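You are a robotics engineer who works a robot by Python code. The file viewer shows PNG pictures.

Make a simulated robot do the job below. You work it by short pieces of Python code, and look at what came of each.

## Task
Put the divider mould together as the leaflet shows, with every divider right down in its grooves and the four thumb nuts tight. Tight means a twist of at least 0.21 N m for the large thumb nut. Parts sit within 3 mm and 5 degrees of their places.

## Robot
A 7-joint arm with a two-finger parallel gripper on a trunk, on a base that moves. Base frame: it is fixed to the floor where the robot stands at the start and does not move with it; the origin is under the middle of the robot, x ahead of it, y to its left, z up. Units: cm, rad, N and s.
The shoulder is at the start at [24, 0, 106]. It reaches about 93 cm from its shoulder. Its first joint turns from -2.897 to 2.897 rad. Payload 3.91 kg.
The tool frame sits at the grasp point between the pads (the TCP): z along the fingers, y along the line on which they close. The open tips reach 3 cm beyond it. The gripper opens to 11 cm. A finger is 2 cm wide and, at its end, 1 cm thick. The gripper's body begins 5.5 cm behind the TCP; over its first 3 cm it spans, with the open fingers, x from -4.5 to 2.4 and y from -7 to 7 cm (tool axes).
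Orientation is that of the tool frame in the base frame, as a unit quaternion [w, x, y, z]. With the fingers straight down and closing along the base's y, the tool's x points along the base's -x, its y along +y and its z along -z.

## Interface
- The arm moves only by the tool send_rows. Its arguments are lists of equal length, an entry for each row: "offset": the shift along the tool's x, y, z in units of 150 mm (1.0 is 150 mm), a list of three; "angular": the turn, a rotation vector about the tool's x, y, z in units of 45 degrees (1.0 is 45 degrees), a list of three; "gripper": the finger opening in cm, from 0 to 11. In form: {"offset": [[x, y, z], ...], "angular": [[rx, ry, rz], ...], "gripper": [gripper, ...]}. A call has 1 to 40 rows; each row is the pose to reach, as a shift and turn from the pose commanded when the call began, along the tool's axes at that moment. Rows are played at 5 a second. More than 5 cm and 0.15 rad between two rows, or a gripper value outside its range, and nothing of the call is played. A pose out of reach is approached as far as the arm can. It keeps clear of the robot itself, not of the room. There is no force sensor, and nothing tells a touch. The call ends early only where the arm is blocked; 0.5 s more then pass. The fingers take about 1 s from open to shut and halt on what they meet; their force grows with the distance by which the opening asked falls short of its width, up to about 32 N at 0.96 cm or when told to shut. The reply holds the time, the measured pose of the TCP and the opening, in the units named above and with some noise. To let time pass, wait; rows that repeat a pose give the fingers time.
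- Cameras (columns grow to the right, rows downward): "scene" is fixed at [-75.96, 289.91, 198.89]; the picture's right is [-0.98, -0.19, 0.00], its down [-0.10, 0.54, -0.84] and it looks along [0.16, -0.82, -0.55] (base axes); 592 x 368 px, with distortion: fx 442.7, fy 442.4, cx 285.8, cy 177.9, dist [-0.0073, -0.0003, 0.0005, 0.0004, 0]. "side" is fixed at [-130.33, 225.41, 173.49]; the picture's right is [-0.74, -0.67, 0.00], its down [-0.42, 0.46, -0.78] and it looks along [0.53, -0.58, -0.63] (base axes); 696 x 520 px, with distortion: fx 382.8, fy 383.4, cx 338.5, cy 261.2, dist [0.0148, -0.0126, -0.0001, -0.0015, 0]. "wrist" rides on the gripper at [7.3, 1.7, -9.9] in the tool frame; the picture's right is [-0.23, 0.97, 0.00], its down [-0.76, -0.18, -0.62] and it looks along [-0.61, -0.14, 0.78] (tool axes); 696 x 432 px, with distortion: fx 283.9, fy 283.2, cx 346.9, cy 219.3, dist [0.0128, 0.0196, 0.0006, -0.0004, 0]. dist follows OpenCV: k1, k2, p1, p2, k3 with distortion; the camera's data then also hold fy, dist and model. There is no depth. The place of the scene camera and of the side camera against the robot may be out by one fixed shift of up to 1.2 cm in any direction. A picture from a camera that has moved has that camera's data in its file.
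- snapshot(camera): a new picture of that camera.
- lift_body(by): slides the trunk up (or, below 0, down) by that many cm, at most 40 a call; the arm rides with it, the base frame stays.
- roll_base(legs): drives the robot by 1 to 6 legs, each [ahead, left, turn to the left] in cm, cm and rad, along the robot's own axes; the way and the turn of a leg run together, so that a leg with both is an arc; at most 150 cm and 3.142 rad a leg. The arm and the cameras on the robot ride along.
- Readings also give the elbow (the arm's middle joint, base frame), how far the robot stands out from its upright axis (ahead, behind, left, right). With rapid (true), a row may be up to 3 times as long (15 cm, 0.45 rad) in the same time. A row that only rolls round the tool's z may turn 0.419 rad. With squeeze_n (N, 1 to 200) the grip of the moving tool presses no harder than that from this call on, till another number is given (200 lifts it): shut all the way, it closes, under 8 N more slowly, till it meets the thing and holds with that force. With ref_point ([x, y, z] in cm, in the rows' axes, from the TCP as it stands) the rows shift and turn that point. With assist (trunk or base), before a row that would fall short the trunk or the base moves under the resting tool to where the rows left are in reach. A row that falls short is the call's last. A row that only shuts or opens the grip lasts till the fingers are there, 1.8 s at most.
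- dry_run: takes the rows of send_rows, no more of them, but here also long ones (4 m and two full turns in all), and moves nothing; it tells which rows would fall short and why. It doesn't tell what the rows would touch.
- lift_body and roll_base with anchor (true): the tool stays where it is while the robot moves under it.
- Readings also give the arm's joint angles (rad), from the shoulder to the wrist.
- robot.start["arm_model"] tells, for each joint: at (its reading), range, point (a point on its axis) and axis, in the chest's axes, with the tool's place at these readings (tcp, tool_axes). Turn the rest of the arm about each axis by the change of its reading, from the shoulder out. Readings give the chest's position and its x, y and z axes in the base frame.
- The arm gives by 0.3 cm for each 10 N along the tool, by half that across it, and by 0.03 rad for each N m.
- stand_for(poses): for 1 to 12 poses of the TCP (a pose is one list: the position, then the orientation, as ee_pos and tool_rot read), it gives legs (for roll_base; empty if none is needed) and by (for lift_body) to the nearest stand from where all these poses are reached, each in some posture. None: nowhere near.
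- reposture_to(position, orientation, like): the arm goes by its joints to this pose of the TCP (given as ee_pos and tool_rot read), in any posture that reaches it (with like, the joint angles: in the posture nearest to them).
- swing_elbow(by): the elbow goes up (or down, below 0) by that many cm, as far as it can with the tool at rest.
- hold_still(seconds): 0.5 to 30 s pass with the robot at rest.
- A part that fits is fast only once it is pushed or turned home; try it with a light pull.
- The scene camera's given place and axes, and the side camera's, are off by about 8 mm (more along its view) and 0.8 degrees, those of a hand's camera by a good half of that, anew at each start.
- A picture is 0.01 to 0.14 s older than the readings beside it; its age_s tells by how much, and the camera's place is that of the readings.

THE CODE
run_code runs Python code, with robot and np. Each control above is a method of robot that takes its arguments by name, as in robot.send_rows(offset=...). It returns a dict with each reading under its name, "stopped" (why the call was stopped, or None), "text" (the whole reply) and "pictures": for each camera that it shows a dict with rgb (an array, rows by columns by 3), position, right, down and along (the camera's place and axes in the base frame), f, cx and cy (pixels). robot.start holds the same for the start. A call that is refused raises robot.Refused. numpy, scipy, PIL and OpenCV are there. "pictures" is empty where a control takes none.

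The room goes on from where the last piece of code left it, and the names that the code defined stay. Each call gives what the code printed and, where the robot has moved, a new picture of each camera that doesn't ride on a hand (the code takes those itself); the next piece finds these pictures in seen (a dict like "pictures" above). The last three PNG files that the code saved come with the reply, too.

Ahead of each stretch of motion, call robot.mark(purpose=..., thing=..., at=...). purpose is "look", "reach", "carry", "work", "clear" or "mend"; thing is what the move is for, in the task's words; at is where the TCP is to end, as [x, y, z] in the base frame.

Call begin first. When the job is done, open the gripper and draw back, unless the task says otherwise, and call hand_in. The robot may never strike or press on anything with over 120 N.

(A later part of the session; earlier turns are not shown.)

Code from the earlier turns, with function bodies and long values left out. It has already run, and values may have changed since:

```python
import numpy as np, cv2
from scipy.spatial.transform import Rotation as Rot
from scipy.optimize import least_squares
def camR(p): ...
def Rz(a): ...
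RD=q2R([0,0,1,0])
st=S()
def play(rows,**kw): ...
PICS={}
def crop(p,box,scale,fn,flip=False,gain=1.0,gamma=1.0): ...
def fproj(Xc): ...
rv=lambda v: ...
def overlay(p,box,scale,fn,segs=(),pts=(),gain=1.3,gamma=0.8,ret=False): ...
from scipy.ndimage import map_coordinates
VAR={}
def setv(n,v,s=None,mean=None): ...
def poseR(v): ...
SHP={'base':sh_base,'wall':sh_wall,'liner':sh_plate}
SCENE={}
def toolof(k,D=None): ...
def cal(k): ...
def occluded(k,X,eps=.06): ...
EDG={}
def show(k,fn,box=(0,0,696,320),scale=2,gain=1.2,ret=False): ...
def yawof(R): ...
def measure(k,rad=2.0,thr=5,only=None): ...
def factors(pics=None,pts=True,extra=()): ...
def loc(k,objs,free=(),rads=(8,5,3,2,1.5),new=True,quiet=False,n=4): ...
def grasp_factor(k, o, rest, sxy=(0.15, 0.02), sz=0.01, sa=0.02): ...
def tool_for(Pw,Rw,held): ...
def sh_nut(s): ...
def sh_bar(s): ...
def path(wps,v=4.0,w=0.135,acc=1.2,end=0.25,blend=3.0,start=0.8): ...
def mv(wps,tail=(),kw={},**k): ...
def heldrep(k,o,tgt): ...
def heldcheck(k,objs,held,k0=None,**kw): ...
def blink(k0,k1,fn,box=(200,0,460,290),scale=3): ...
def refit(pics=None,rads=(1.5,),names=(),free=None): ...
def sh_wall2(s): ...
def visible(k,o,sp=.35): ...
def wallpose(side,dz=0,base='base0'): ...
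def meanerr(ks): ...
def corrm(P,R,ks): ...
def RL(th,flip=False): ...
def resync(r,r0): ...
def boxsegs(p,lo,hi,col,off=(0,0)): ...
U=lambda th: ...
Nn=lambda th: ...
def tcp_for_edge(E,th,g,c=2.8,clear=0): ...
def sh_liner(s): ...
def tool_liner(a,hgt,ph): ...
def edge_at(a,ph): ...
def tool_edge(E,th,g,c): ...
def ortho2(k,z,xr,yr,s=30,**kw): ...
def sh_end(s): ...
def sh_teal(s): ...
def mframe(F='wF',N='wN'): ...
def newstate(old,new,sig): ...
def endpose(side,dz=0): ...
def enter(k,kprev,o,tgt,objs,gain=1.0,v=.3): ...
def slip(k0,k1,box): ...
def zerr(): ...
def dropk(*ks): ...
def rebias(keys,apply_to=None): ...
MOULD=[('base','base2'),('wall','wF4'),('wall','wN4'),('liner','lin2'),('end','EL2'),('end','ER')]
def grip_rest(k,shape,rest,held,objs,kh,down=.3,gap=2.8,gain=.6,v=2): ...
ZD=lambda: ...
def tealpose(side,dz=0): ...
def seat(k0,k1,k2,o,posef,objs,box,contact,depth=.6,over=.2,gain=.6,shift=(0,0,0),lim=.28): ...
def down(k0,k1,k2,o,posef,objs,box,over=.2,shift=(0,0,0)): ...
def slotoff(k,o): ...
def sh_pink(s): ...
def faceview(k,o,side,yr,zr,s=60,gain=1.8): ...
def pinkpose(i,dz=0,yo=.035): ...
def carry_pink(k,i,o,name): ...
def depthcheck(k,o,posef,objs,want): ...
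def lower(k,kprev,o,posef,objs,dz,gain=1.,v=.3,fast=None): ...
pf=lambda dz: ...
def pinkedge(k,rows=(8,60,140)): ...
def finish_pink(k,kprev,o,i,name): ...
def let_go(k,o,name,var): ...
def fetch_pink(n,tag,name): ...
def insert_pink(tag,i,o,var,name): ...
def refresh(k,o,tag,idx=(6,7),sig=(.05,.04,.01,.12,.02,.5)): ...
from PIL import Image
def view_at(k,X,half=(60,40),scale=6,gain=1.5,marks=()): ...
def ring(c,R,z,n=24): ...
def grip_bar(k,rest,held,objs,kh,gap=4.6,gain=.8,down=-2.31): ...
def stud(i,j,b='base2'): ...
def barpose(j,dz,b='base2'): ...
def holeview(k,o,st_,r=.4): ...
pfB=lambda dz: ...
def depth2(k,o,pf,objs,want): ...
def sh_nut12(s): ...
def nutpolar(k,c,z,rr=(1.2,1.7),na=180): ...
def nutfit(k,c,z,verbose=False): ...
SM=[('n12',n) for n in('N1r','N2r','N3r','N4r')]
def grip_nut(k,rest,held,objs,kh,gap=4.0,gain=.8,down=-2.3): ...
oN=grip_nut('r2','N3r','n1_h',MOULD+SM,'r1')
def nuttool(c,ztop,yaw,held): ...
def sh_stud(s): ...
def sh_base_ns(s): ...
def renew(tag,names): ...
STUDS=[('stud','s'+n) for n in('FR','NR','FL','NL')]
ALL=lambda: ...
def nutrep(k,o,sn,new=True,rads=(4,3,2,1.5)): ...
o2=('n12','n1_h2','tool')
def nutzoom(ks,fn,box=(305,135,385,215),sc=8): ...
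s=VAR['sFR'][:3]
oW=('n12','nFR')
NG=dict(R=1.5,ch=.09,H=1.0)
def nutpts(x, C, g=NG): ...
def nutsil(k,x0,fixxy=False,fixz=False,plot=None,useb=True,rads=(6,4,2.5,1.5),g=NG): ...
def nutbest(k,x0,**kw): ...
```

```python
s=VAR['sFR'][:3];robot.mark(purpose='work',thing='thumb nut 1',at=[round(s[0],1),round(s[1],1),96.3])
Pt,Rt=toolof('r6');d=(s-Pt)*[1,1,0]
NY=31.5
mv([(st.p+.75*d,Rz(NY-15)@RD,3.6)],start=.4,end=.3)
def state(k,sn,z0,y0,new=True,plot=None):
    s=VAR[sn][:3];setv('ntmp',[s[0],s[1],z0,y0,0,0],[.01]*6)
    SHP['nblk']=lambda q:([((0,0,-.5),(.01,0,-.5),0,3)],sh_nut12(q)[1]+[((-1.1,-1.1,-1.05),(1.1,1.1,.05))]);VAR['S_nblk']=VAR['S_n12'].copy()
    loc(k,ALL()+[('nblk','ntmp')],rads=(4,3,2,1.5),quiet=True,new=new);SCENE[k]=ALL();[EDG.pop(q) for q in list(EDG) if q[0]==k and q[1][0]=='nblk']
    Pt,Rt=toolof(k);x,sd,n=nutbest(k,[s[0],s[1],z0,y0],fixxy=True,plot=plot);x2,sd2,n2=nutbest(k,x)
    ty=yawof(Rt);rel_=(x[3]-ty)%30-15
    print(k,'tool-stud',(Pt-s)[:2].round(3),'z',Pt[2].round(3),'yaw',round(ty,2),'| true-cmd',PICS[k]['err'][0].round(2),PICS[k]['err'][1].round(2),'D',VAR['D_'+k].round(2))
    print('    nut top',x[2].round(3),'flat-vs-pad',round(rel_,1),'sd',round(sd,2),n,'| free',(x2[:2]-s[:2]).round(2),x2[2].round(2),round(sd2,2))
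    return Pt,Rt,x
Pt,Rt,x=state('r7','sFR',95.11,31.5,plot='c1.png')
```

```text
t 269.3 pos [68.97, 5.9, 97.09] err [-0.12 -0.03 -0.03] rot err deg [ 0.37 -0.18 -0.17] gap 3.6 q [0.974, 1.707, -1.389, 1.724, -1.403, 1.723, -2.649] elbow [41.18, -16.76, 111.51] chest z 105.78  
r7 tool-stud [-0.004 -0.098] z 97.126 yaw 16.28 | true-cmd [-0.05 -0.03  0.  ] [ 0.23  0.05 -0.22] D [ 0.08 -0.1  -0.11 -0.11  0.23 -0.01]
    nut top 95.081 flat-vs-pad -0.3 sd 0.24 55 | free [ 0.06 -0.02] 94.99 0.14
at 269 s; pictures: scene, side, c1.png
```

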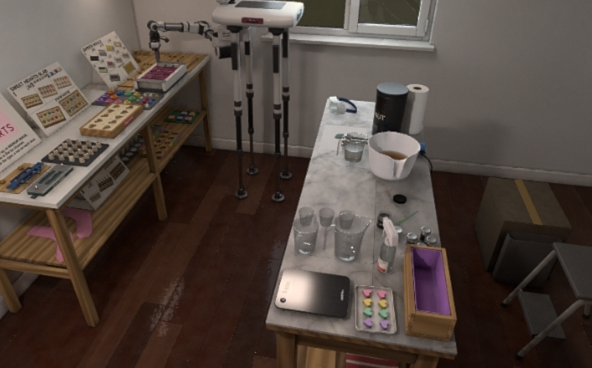

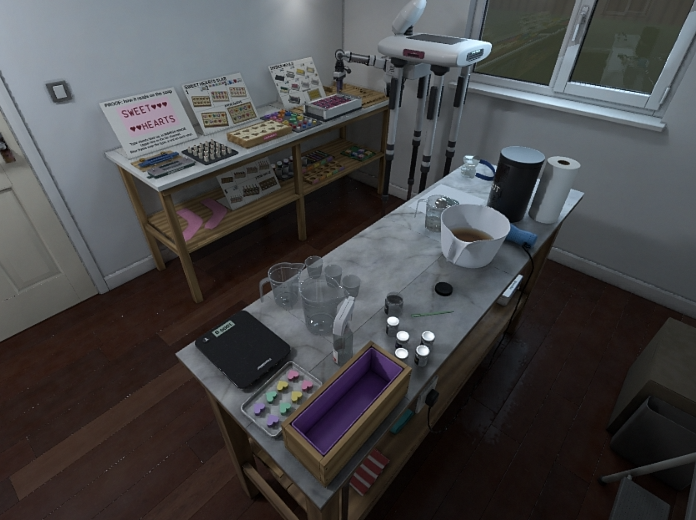

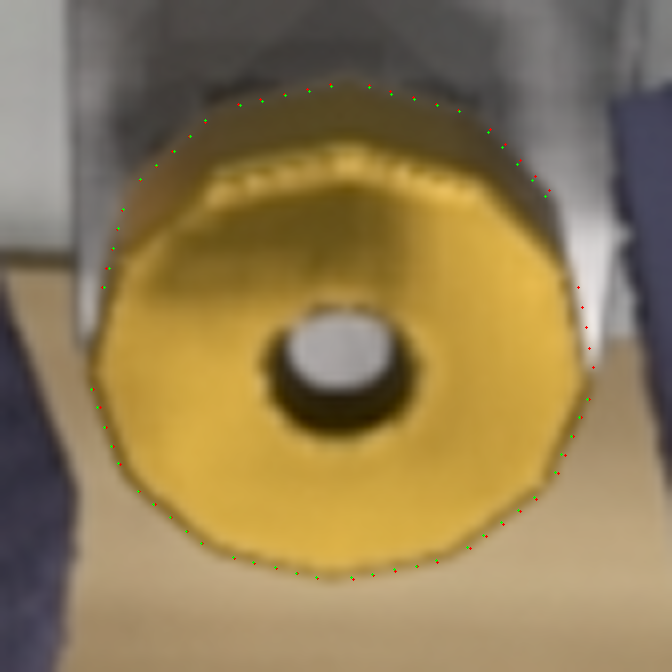

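```python
def rollrows(deg,g,dp=(0,0,0),wmax=.40,p0=None,R0=None,slow_end=True,acc=.14):
    p0=st.p if p0 is None else p0;R0=st.R if R0 is None else R0;tot=abs(np.radians(deg));n=1
    while True:
        i=np.arange(1,n+1);w=np.minimum(np.minimum(acc*i,acc*(n+1-i)),wmax)
        if w.sum()>=tot:break
        n+=1
    u=np.cumsum(w)/w.sum()
    return [(p0+np.array(dp)*t,Rz(deg*t)@R0,g) for t in u]
play([(st.p,st.R,0)],squeeze_n=20)
try:
    play(rollrows(-150,0,(0,.04,-.12),wmax=.3))
except robot.Refused as e: print('refused',e)
Pt,Rt,x=state('r8','sFR',95.0,31.5-150,plot='c1.png');show('r8','c2.png')
```

```text
t 270.5 pos [68.97, 5.94, 97.09] err [-0.12  0.01 -0.03] rot err deg [ 0.37 -0.18 -0.06] gap 2.77 q [0.972, 1.707, -1.389, 1.724, -1.403, 1.723, -2.649] elbow [41.58, -16.52, 111.34] chest z 105.78  
t 273.0 pos [69.05, 6.02, 97.06] err [-0.04  0.05  0.06] rot err deg [ 0.05 -0.11 -0.24] gap 2.73 q [0.99, 1.885, -1.539, 1.724, -1.257, 1.55, -0.068] elbow [39.88, -15.65, 116.75] chest z 105.77  
r8 tool-stud [ 0.017 -0.023] z 97.1 yaw -133.94 | true-cmd [-0.03  0.    0.1 ] [ 0.12 -0.1  -0.44] D [ 0.07  0.02  0.01  0.05 -0.03 -0.18]
    nut top 95.041 flat-vs-pad -3.2 sd 0.29 41 | free [-0.11 -0.13] 94.79 0.18
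at 273 s; pictures: scene, side, c1.png, c2.png
```

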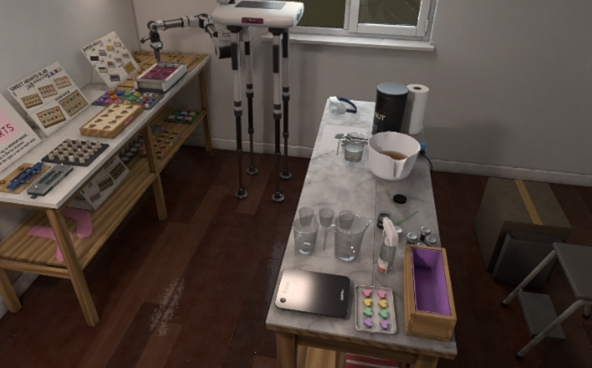

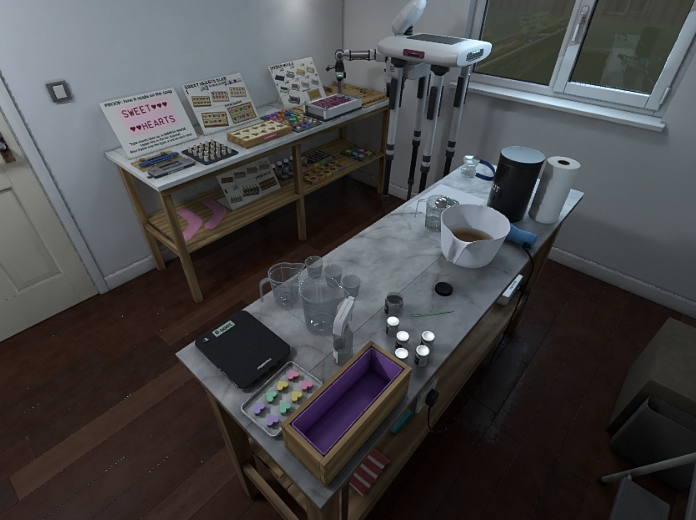

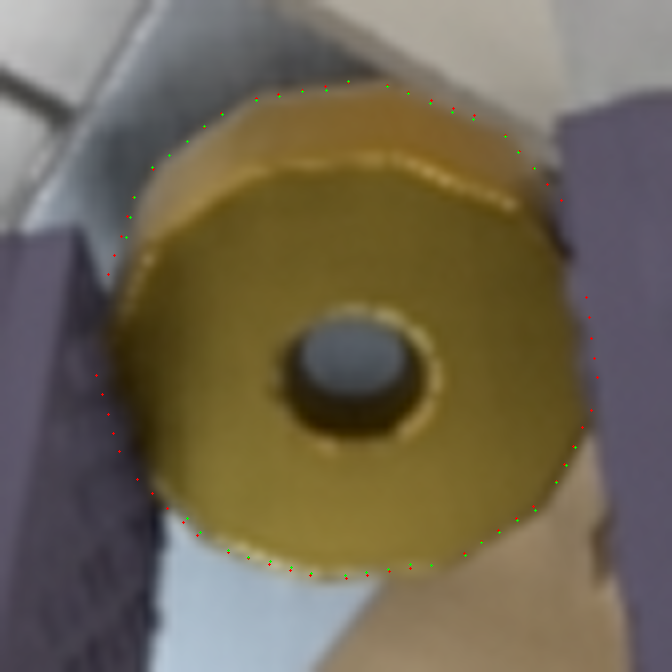

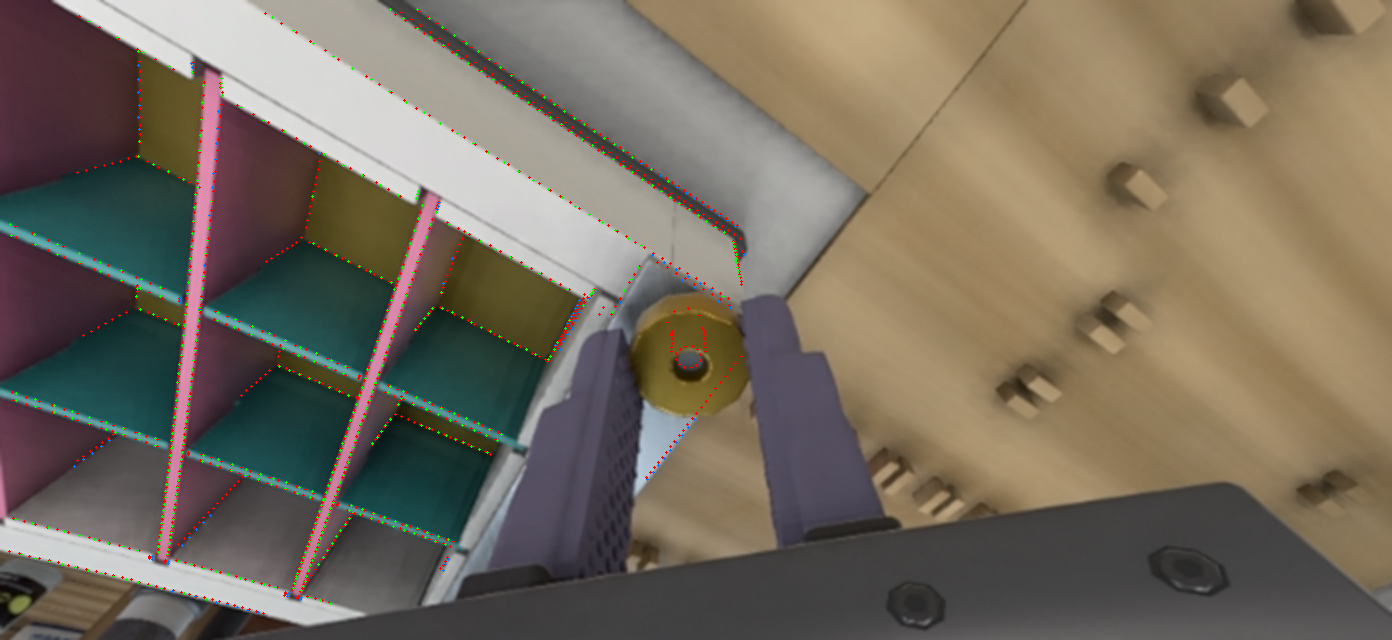

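```python
def studfit(k,s,ztop):
    p=cal(k);C=p['position'];Rc=camR(p);img=p.get('rgbf',p['rgb']).astype(np.float32);x=np.array(s[:2],float)
    an=np.arange(36)*np.pi/18;u=np.c_[np.cos(an),np.sin(an),0*an];r0=.3
    for rad in(3,2,1.2):
        X=np.r_[x,s[2]]+r0*u;uv=fproj((X-C)@Rc);cen=fproj((np.r_[x,s[2]][None]-C)@Rc)[0];N=uv-cen;N/=np.linalg.norm(N,axis=1,keepdims=True)
        ss=np.arange(-rad-1.5,rad+1.51,.1);G=uv[:,None]+ss[None,:,None]*N[:,None]
        a=np.stack([map_coordinates(img[...,c],[G[...,1],G[...,0]],order=3,mode='nearest',prefilter=False) for c in range(3)],-1)[...,2]
        gr=np.zeros_like(a);gr[:,5:-5]=a[:,:-10]-a[:,10:];gr=gr*(np.abs(ss)<=rad)*np.exp(-.5*(ss/rad/1.3)**2);j=gr.argmax(1);ok=gr.max(1)>4
        if ztop>s[2]:
            Q=C+(X-C)*((ztop-.05-C[2])/(X[:,2]-C[2]))[:,None];ok&=np.linalg.norm(Q[:,:2]-x,axis=1)<.39
        if ok.sum()<10:return None
        U=uv+ss[j][:,None]*N
        r=least_squares(lambda v:((fproj((np.r_[v,s[2]]+r0*u-C)@Rc)-U)*N).sum(1)[ok],x,loss='soft_l1',f_scale=.3,x_scale=.05);x=r.x
    return x,np.std(r.fun),ok.sum()
def depth(k,sn,x):
    s=VAR[sn][:3];r=studfit(k,s,x[2])
    if r is None:print(k,'no stud');return None
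    y,sd,n=nutsil(k,[*r[0],x[2],x[3]],fixxy=True);print(k,'   stud seen at',(r[0]-s[:2]).round(3),round(r[1],2),r[2],'-> nut top',y[2].round(3),round(sd,2));return y[2]
depth('r6','sFR',[0,0,95.11,31.5]);depth('r7','sFR',[0,0,95.1,31.5]);depth('r8','sFR',x)
play(rollrows(-150,0,(0,0,-.05),wmax=.4)+[(st.p+[0,0,-.05],Rz(-150)@st.R,3.6)])
Pt,Rt,x=state('r9','sFR',95.0,31.5-300,plot='c1.png');depth('r9','sFR',x);show('r9','c2.png')
```

```text
r6    stud seen at [ 0.064 -0.017] 0.08 17 -> nut top 95.017 0.25
r7    stud seen at [ 0.04  -0.016] 0.09 17 -> nut top 95.021 0.15
r8    stud seen at [-0.041 -0.065] 0.12 18 -> nut top 94.936 0.22
t 275.5 pos [69.08, 5.95, 96.96] err [-0.01 -0.02  0.01] rot err deg [-0.07  0.09  0.1 ] gap 3.62 q [0.986, 1.916, -1.576, 1.721, -1.23, 1.517, 2.532] elbow [39.79, -15.64, 118.45] chest z 106.09  
r9 tool-stud [ 0.146 -0.01 ] z 96.983 yaw 76.5 | true-cmd [0.1  0.02 0.03] [-0.05  0.22 -0.  ] D [ 0.08  0.07 -0.09 -0.01  0.24  0.05]
    nut top 94.931 flat-vs-pad -7.0 sd 0.47 58 | free [0.11 0.09] 94.7 0.3
r9    stud seen at [ 0.031 -0.008] 0.06 21 -> nut top 94.91 0.39
at 276 s; pictures: scene, side, c1.png, c2.png
```

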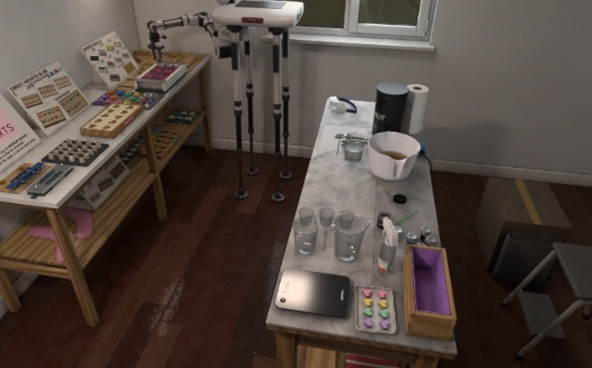

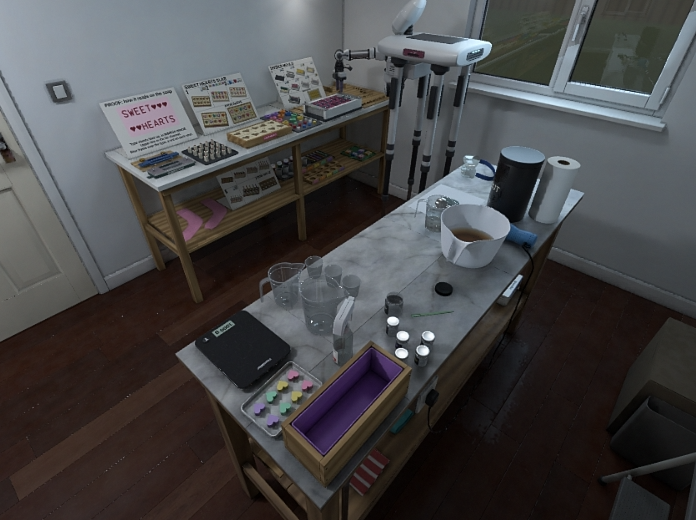

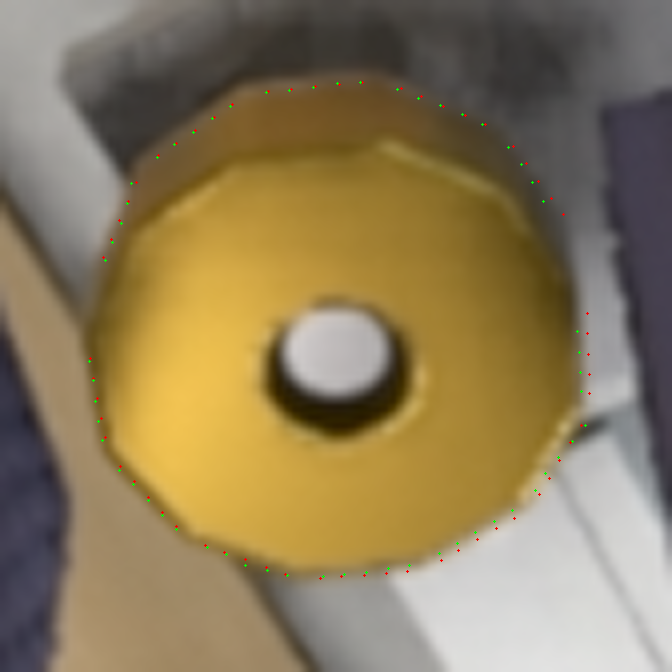

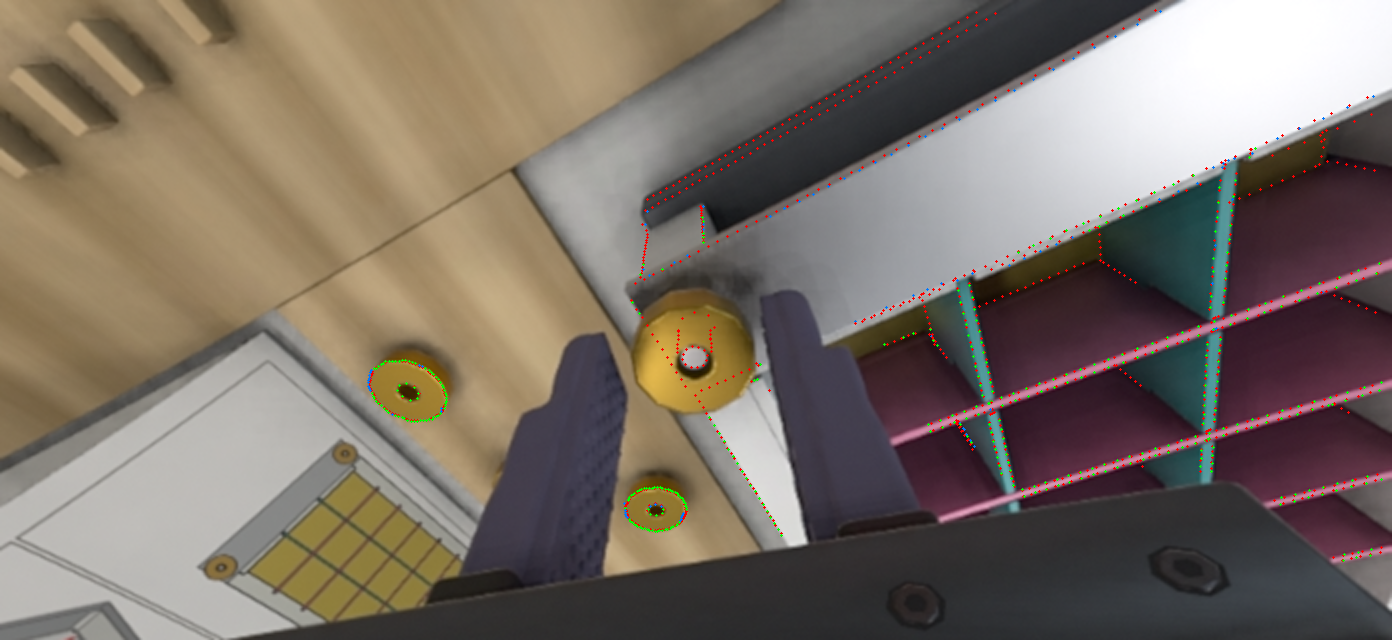

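```python
VAR['sFR'][:2]=[69.05,5.965]
PITCH=.125;ZMIN=96.3;OPEN=3.8
class T_: pass
W=T_();W.yaw=16.5-300;W.turn=300;W.n=0
def stroke(xy,y0,deg,z0,open_after=True,sq=20,wmax=.41):
    # swing back open to yaw y0, grip, turn clockwise by deg following the pitch, let go
    rows=[]
    if abs(y0-W.yaw)>.5:rows+=rollrows(y0-W.yaw,OPEN,np.r_[xy,z0]-st.p,wmax=wmax,acc=.2)
    p,R=(rows[-1][0],rows[-1][1]) if rows else (st.p,st.R)
    if rows or st.g>0:rows.append((p,R,0))
    rows+=rollrows(-deg,0,(0,0,-PITCH*deg/360),wmax=wmax,p0=p,R0=R,acc=.2)
    if open_after:rows.append((rows[-1][0],rows[-1][1],OPEN))
    r=play(rows,squeeze_n=sq);W.yaw=y0-deg;W.turn+=deg;W.n+=1
    return r
def look(k,sn,z0,plot='c1.png'):
    Pt,Rt,x=state(k,sn,z0,0,plot=plot);z=depth(k,sn,x);return Pt,Rt,x,(x[2] if z is None else z)
print(st.last['text'])
z=94.91
for i in range(2):
    r=stroke([69.05,5.96],26,330,max(st.p[2],ZMIN+.115))
    if r['stopped']:break
    Pt,Rt,x,z=look(f's{i}','sFR',z-.11);print('turned',W.turn, r['text'].split('\n')[6])
show(f's{i}','c2.png')
```

```text
t: 275.5
ee_pos: [69.08, 5.95, 96.96]
tool_rot: [-0.001, -0.62, 0.785, 0.0]
finger_gap: 3.62
joint angles: [0.986, 1.916, -1.576, 1.721, -1.23, 1.517, 2.532]
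elbow: [39.79, -15.64, 118.45]
joints allow a turn about the tool's z of: [0.524, -5.585]
trunk travel left (down, up): [-57.4, 10.8]
robot x, y, heading: [-5.79, 10.7, 0.004]
stands out: [80.8, 34.0, 34.0, 34.0]
chest position: [8.31, 10.92, 106.09]
chest axes: [[1.0, 0.0016, 0.0001], [-0.0016, 1.0, 0.0], [-0.0001, 0.0, 1.0]]
t 284.0 pos [68.89, 5.9, 96.8] err [-0.16 -0.06 -0.04] rot err deg [ 0.16 -0.3   0.05] gap 3.82 q [0.995, 1.939, -1.59, 1.733, -1.213, 1.491, 2.885] elbow [39.81, -15.34, 118.83] chest z 105.96  
s0 tool-stud [-0.058 -0.041] z 96.873 yaw 56.01 | true-cmd [-0.06 -0.04  0.04] [ 0.1  -0.19  0.01] D [ 0.11 -0.04  0.06 -0.01  0.24  0.  ]
    nut top 94.884 flat-vs-pad 10.9 sd 0.34 60 | free [0.08 0.07] 94.73 0.23
s0    stud seen at [0.04  0.047] 0.09 22 -> nut top 94.799 0.26
turned 630 joints allow a turn about the tool's z of: [0.175, -5.934]
t 292.8 pos [68.89, 6.16, 96.55] err [-0.16  0.2  -0.17] rot err deg [ 0.01 -0.26 -0.21] gap 3.81 q [0.988, 1.981, -1.634, 1.733, -1.175, 1.447, 2.876] elbow [39.22, -14.92, 120.09] chest z 106.06  
s1 tool-stud [-0.057  0.127] z 96.688 yaw 55.79 | true-cmd [-0.06  0.13 -0.03] [ 0.06 -0.02 -0.21] D [ 0.1   0.06 -0.15 -0.02  0.2   0.06]
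    nut top 94.781 flat-vs-pad -7.6 sd 0.26 55 | free [0.09 0.08] 94.6 0.23
s1    stud seen at [0.027 0.038] 0.08 29 -> nut top 94.71 0.26
turned 960 joints allow a turn about the tool's z of: [0.175, -5.934]
at 293 s; pictures: scene, side, c1.png, c2.png
```

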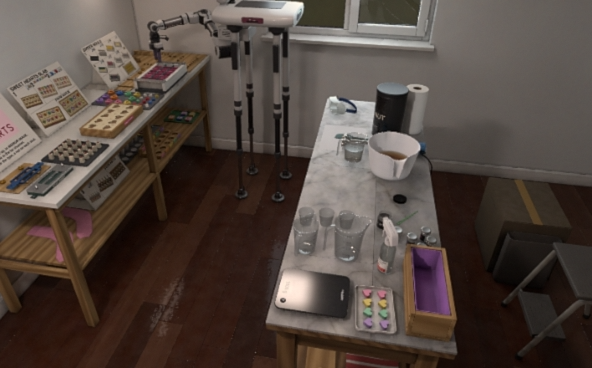

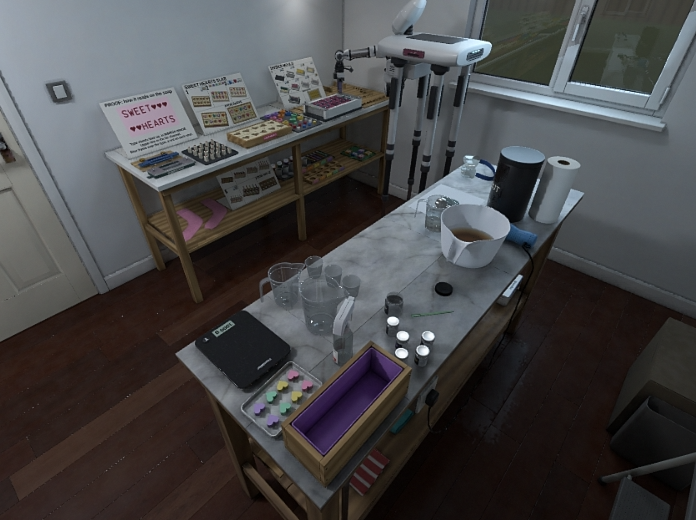

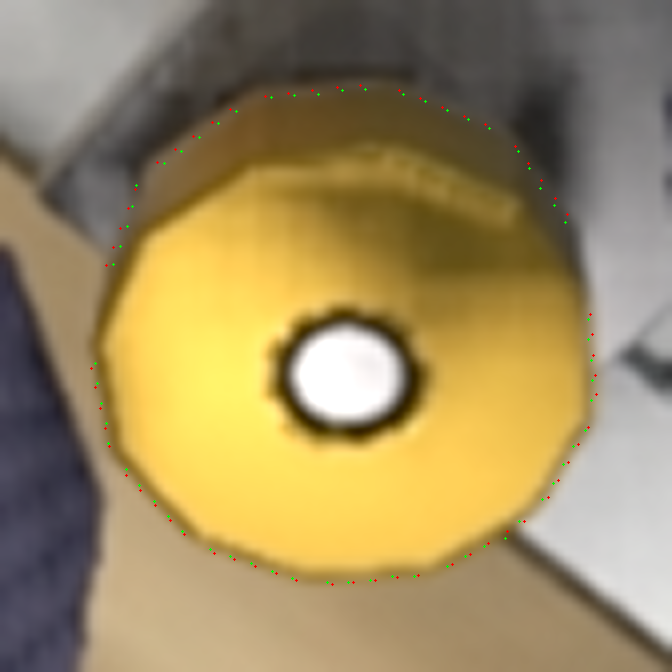

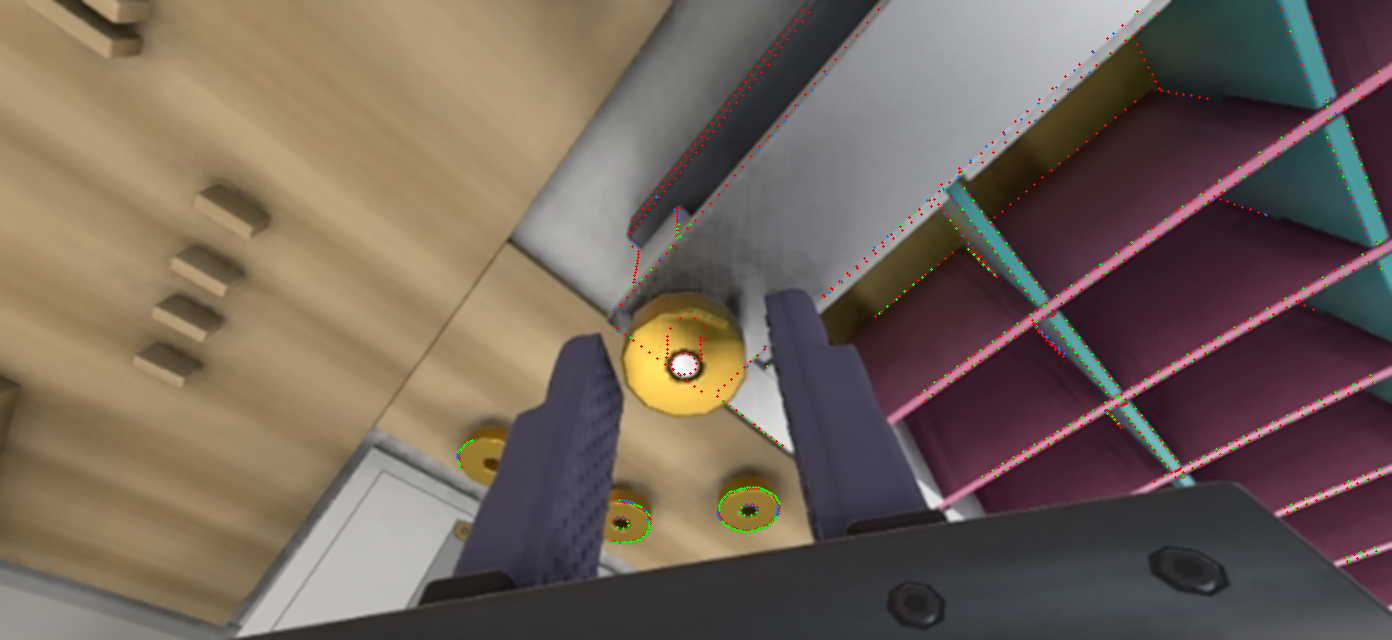

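```python
LOG=[]
for i in range(2,7):
    r=stroke([69.07,5.94],26,330,max(st.p[2],ZMIN+.115))
    if r['stopped']:break
    Pt,Rt,x,z2=look(f's{i}','sFR',z-.11);print('turned',W.turn, r['text'].split('\n')[6]);LOG.append((W.turn,x[2],z2))
    dz=z-z2;z=z2
    if dz<.05 or x[2]<94.2 or np.linalg.norm((Pt-VAR['sFR'][:3])[:2])>.3:break
show(f's{i}','c2.png');print(LOG)
```

```text
t 301.5 pos [68.99, 5.97, 96.71] err [-0.08  0.03  0.1 ] rot err deg [ 0.01 -0.26 -0.31] gap 3.82 q [0.99, 1.981, -1.634, 1.731, -1.175, 1.447, 2.875] elbow [39.57, -14.87, 120.27] chest z 105.96  
s2 tool-stud [-0.031 -0.01 ] z 96.722 yaw 55.66 | true-cmd [-0.05  0.02  0.11] [ 0.01 -0.05 -0.34] D [ 0.02  0.06 -0.01  0.    0.18  0.1 ]
    nut top 94.672 flat-vs-pad 8.0 sd 0.25 60 | free [0.08 0.06] 94.53 0.2
s2    stud seen at [0.023 0.024] 0.07 36 -> nut top 94.626 0.25
turned 1290 joints allow a turn about the tool's z of: [0.175, -5.934]
t 309.6 pos [68.99, 5.89, 96.45] err [-0.08 -0.05 -0.04] rot err deg [-0.05  0.1  -0.21] gap 3.78 q [0.988, 1.962, -1.625, 1.726, -1.189, 1.464, 2.876] elbow [39.73, -15.01, 119.54] chest z 105.97  
s3 tool-stud [ 0.026 -0.115] z 96.49 yaw 55.74 | true-cmd [ 0.01 -0.09 -0.  ] [ 0.04  0.21 -0.26] D [ 0.02  0.08 -0.05  0.06  0.19  0.1 ]
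    nut top 94.581 flat-vs-pad -4.7 sd 0.25 55 | free [0.07 0.06] 94.44 0.29
s3    stud seen at [0.009 0.009] 0.12 36 -> nut top 94.561 0.26
turned 1620 joints allow a turn about the tool's z of: [0.175, -5.934]
t 317.7 pos [68.94, 6.06, 96.4] err [-0.13  0.12  0.02] rot err deg [-0.11  0.2  -0.05] gap 3.83 q [0.986, 1.962, -1.625, 1.728, -1.19, 1.463, 2.878] elbow [39.73, -15.01, 119.54] chest z 105.99  
s4 tool-stud [ 0.011 -0.003] z 96.418 yaw 55.81 | true-cmd [-0.01  0.02  0.04] [ 0.02  0.24 -0.19] D [ 0.04  0.05 -0.07  0.05  0.11 -0.03]
    nut top 94.582 flat-vs-pad -5.5 sd 0.29 60 | free [0.06 0.06] 94.46 0.25
s4    stud seen at [0.01  0.013] 0.17 36 -> nut top 94.558 0.29
turned 1950 joints allow a turn about the tool's z of: [0.175, -5.934]
[(1290, np.float64(94.67210029002305), np.float64(94.62577726187583)), (1620, np.float64(94.58110979496783), np.float64(94.56147885121321)), (1950, np.float64(94.58182201593999), np.float64(94.55806589779205))]
at 318 s; pictures: scene, side, c1.png, c2.png
```

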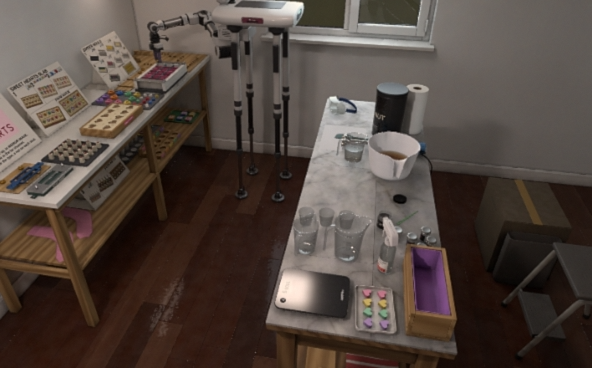

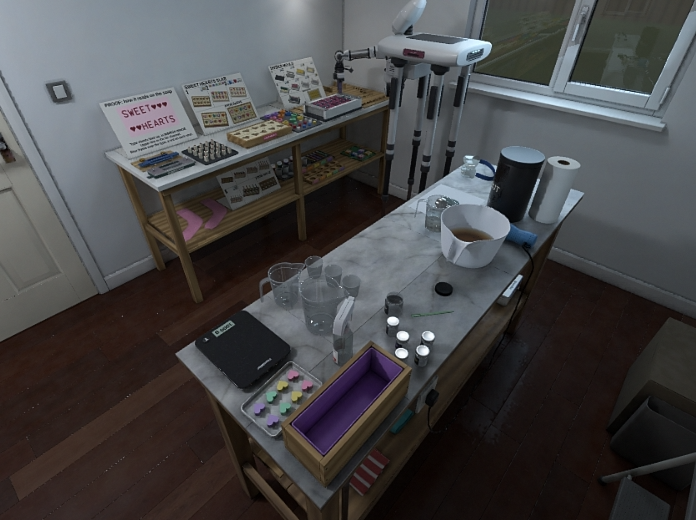

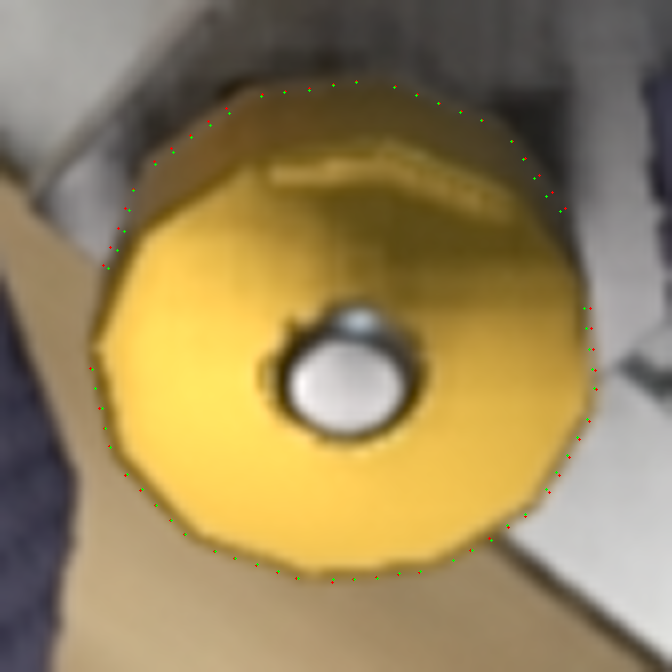

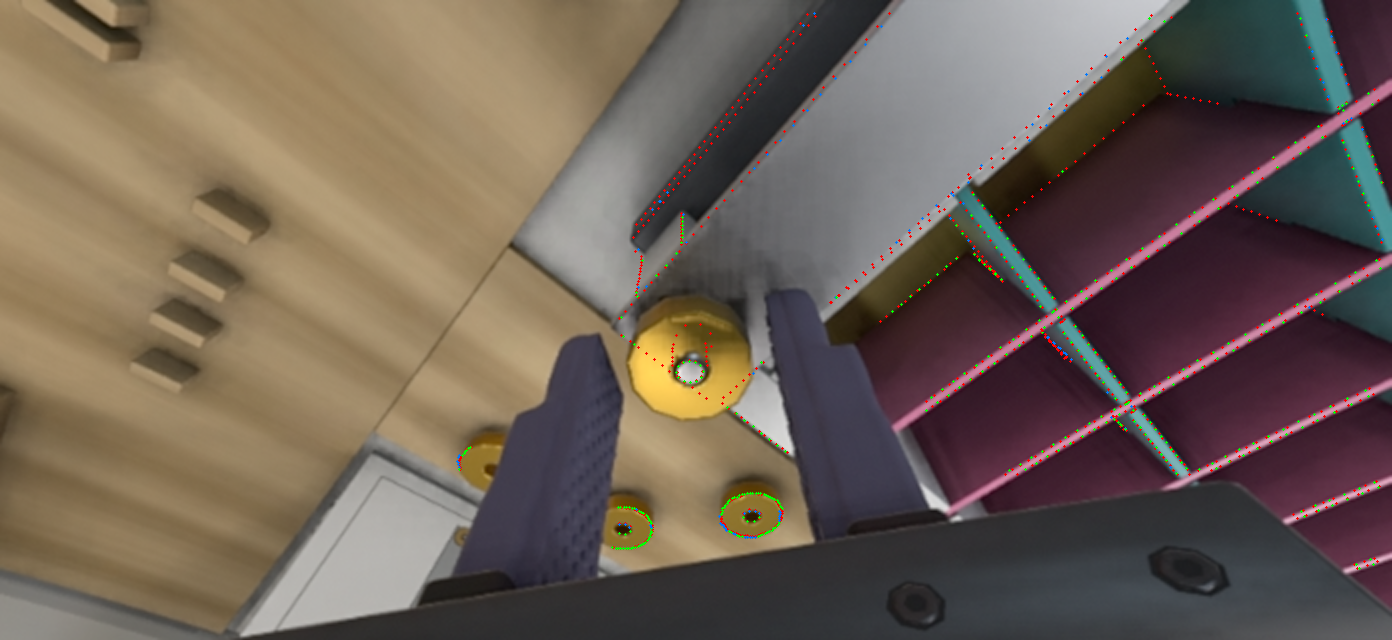

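```python
def yawlag(k,sn,z):
    Pt,Rt,x=state(k,sn,z,0);return PICS[k]['err'][1][2],x,st.last['joint angles'][6]
rows=rollrows(30-5,OPEN,(0,0,0),acc=.2);p,R=rows[-1][:2]
rows+=[(p,R,0)]+[(p,Rz(-a)@R,0) for a in(3,6,9,11)]
play(rows,squeeze_n=20);W.yaw+=25-11
l1=yawlag('s5','sFR',94.57)
play([(st.p,st.R,OPEN)])
l2=yawlag('s6','sFR',94.57)
print(l1,l2,'torque ~',np.radians(l1[0]-l2[0])/.03,'or',np.radians(l1[0]+.17)/.03)
nutzoom(['s4','s5','s6'],'c1.png',sc=6)
crop(PICS['q2'],(540,60,696,240),6,'c2.png',gain=1.4)
```

```text
t 320.7 pos [68.98, 6.08, 96.15] err [-0.09  0.14 -0.23] rot err deg [-0.    0.    0.21] gap 2.9 q [0.988, 1.93, -1.599, 1.73, -1.22, 1.489, 2.639] elbow [40.11, -15.45, 118.62] chest z 106.01  
s5 tool-stud [0.012 0.023] z 96.352 yaw 70.73 | true-cmd [-0.01  0.05 -0.03] [0.07 0.19 0.73] D [ 0.09  0.01 -0.03 -0.03  0.1   0.52]
    nut top 94.567 flat-vs-pad 9.7 sd 0.36 43 | free [0.07 0.03] 94.45 0.47
t 321.4 pos [68.98, 6.08, 96.14] err [-0.09  0.14 -0.24] rot err deg [-0.   0.  -0.2] gap 3.82 q [0.988, 1.93, -1.6, 1.73, -1.218, 1.487, 2.648] elbow [40.11, -15.45, 118.62] chest z 106.01  
s6 tool-stud [0.021 0.026] z 96.347 yaw 69.75 | true-cmd [ 0.    0.05 -0.03] [ 0.08  0.22 -0.25] D [ 0.11  0.08 -0.02 -0.04  0.2  -0.04]
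    nut top 94.586 flat-vs-pad 9.2 sd 0.39 60 | free [0.1  0.09] 94.37 0.24
(np.float64(0.7284685622173227), array([69.05      ,  5.965     , 94.56736889,  5.45629691]), 2.639) (np.float64(-0.24892268747673382), array([69.05      ,  5.965     , 94.58563664,  3.95686514]), 2.648) torque ~ 0.5686231795781101 or 0.5227078212117269
at 321 s; pictures: scene, side, c1.png, c2.png
```

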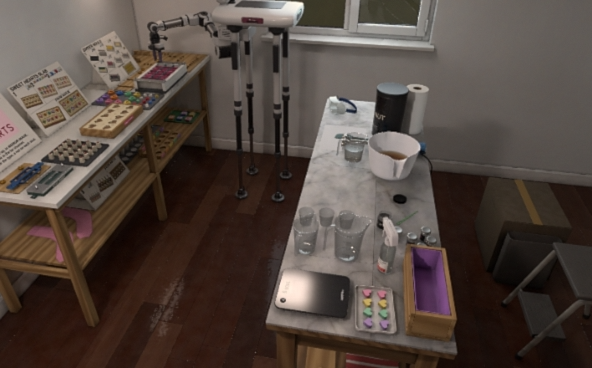

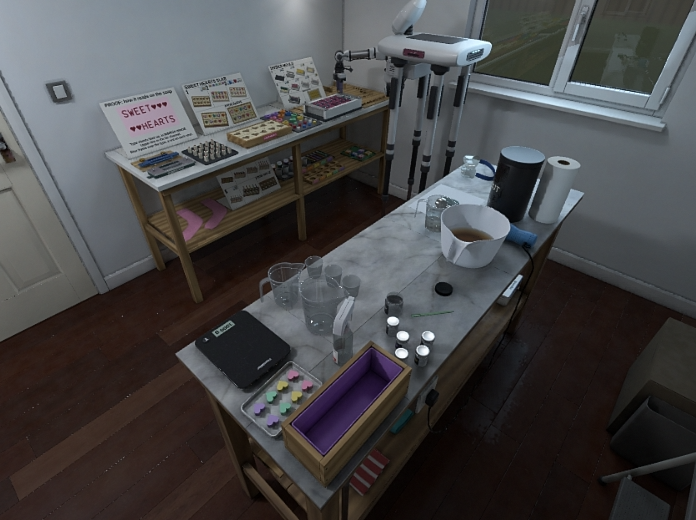

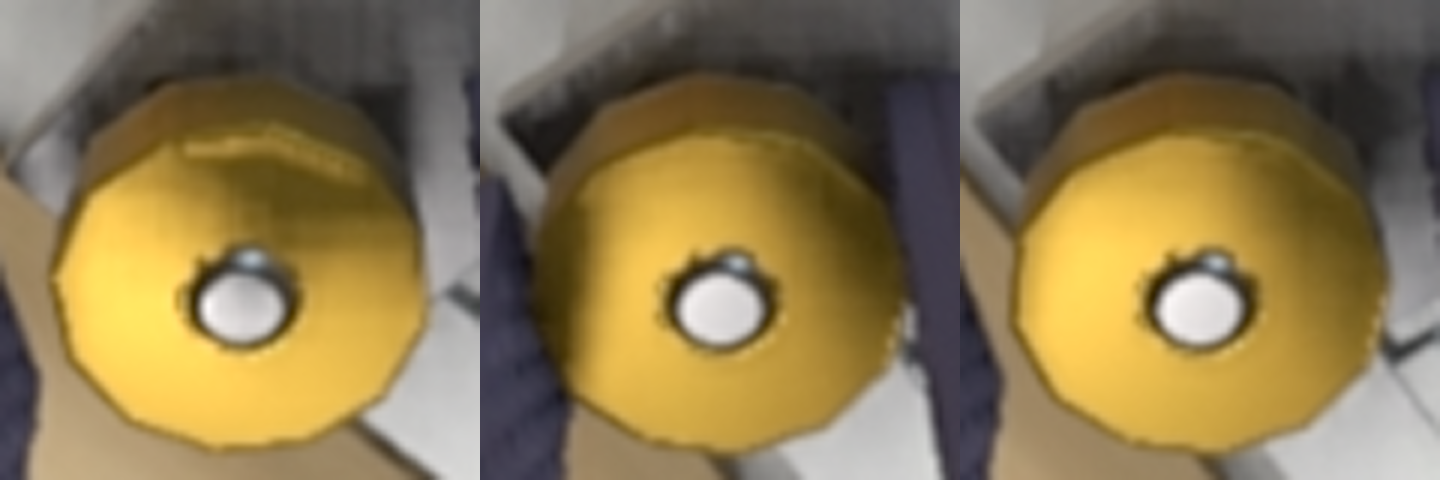

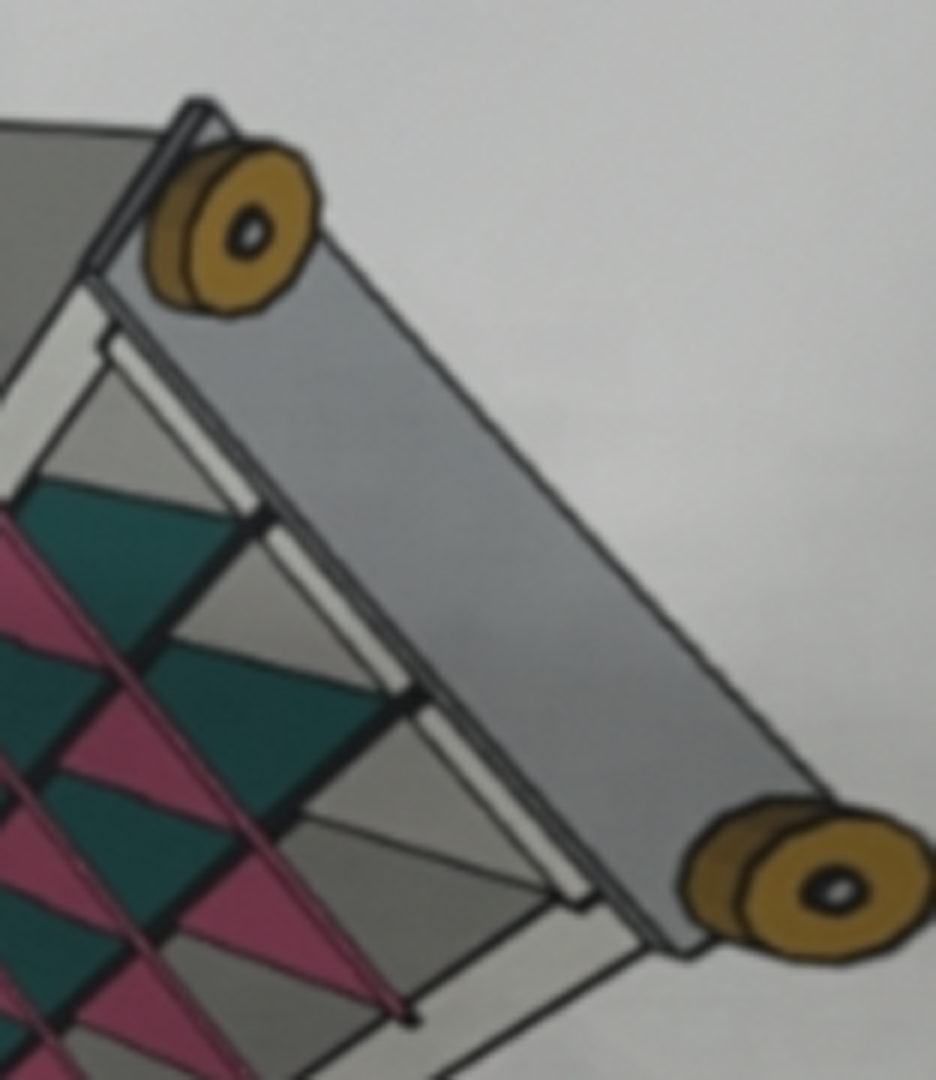

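```python
setv('nFR',[69.05,5.965,94.52,5,0,0],[.03,.03,.03,2,.01,.01]);DONE=[('n12','nFR')]
ALL=lambda:MOULD+STUDS+SM+DONE
def rollmove(wps,yaw1,wmax=.38,frac=(0,1),**k):
    # positions from path(); the roll about the upright axis is spread smoothly over the rows
    dy=yaw1-W.yaw;R0=st.R.copy();sc_=1.0
    while True:
        rows=path([(w[0],R0,w[1],w[2]*sc_) for w in wps],**k);n=len(rows)
        t=np.clip((np.arange(1,n+1)/n-frac[0])/(frac[1]-frac[0]),0,1);e=.22
        u=np.where(t<e,t*t/(2*e),np.where(t>1-e,1-e-(1-t)**2/(2*e),t-e/2))/(1-e)
        if np.abs(np.diff(np.r_[0,u])).max()*abs(np.radians(dy))<=wmax:break
        sc_*=.93
    Rend=Rz(yaw1)@RD;fix=Rot.from_matrix(Rend@(Rz(dy)@R0).T).as_rotvec()
    return [(r[0],rv(fix*x)@Rz(dy*x)@R0,r[2]) for r,x in zip(rows,u)]
def reach_nut(n,name,tag,ya):
    w=VAR[n];robot.mark(purpose='clear',thing=name[0],at=[round(st.p[0],1),round(st.p[1],1),99.2])
    robot.mark(purpose='reach',thing=name[1],at=[round(w[0],1),round(w[1],1),89.0])
    wps=[([st.p[0],st.p[1],99.6],4.0,2.0),([w[0],w[1],99.2],4.2,3.8),([w[0],w[1],91.8],4.2,2.5)]
    try:play(rollmove(wps,ya,frac=(0,.85),blend=1.6,start=.6))
    except robot.Refused as e:
        print('refused',e);play(rollmove(wps,ya,wmax=.145,frac=(0,.92),blend=1.6,start=.6))
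    W.yaw=ya;loc(tag+'1',ALL(),rads=(5,3,2,1.5));show(tag+'1','c1.png')
print(W.yaw,yawof(st.R))
reach_nut('N4r',('thumb nut 1','thumb nut 2'),'t',3.0)
print(nutbest('t1',[*VAR['N4r'][:2],87.0,-12],fixz=True,plot='c2.png'))
```

```text
-290 69.9999999999999
refused row 3 steps farther than a row can; nothing moved
t 329.8 pos [81.82, 6.27, 95.75] err [-0.17  0.11 -0.02] rot err deg [-0.02 -0.23  0.16] gap 4.19 q [0.648, 1.691, -1.461, 1.138, -1.506, 1.716, -2.442] elbow [48.88, -7.83, 110.6] chest z 105.95  
t 332.1 pos [81.8, 6.23, 91.78] err [-0.19  0.07 -0.02] rot err deg [ 0.23 -0.11 -0.36] gap 4.19 q [0.656, 1.639, -1.492, 1.161, -1.538, 1.667, -2.679] elbow [48.81, -7.95, 108.69] chest z 105.95  
t1 true-cmd [-0.015  0.031  0.049] [ 0.21 -0.15 -0.36] | D [ 0.07 -0.    0.03  0.03  0.01  0.11] sd [0.01 0.01 0.01 0.1  0.11 0.05]
(array([82.03954895,  6.13875085, 87.        , -9.93579347]), np.float64(0.13527548372597897), np.int64(55))
at 332 s; pictures: scene, side, c1.png, c2.png
```

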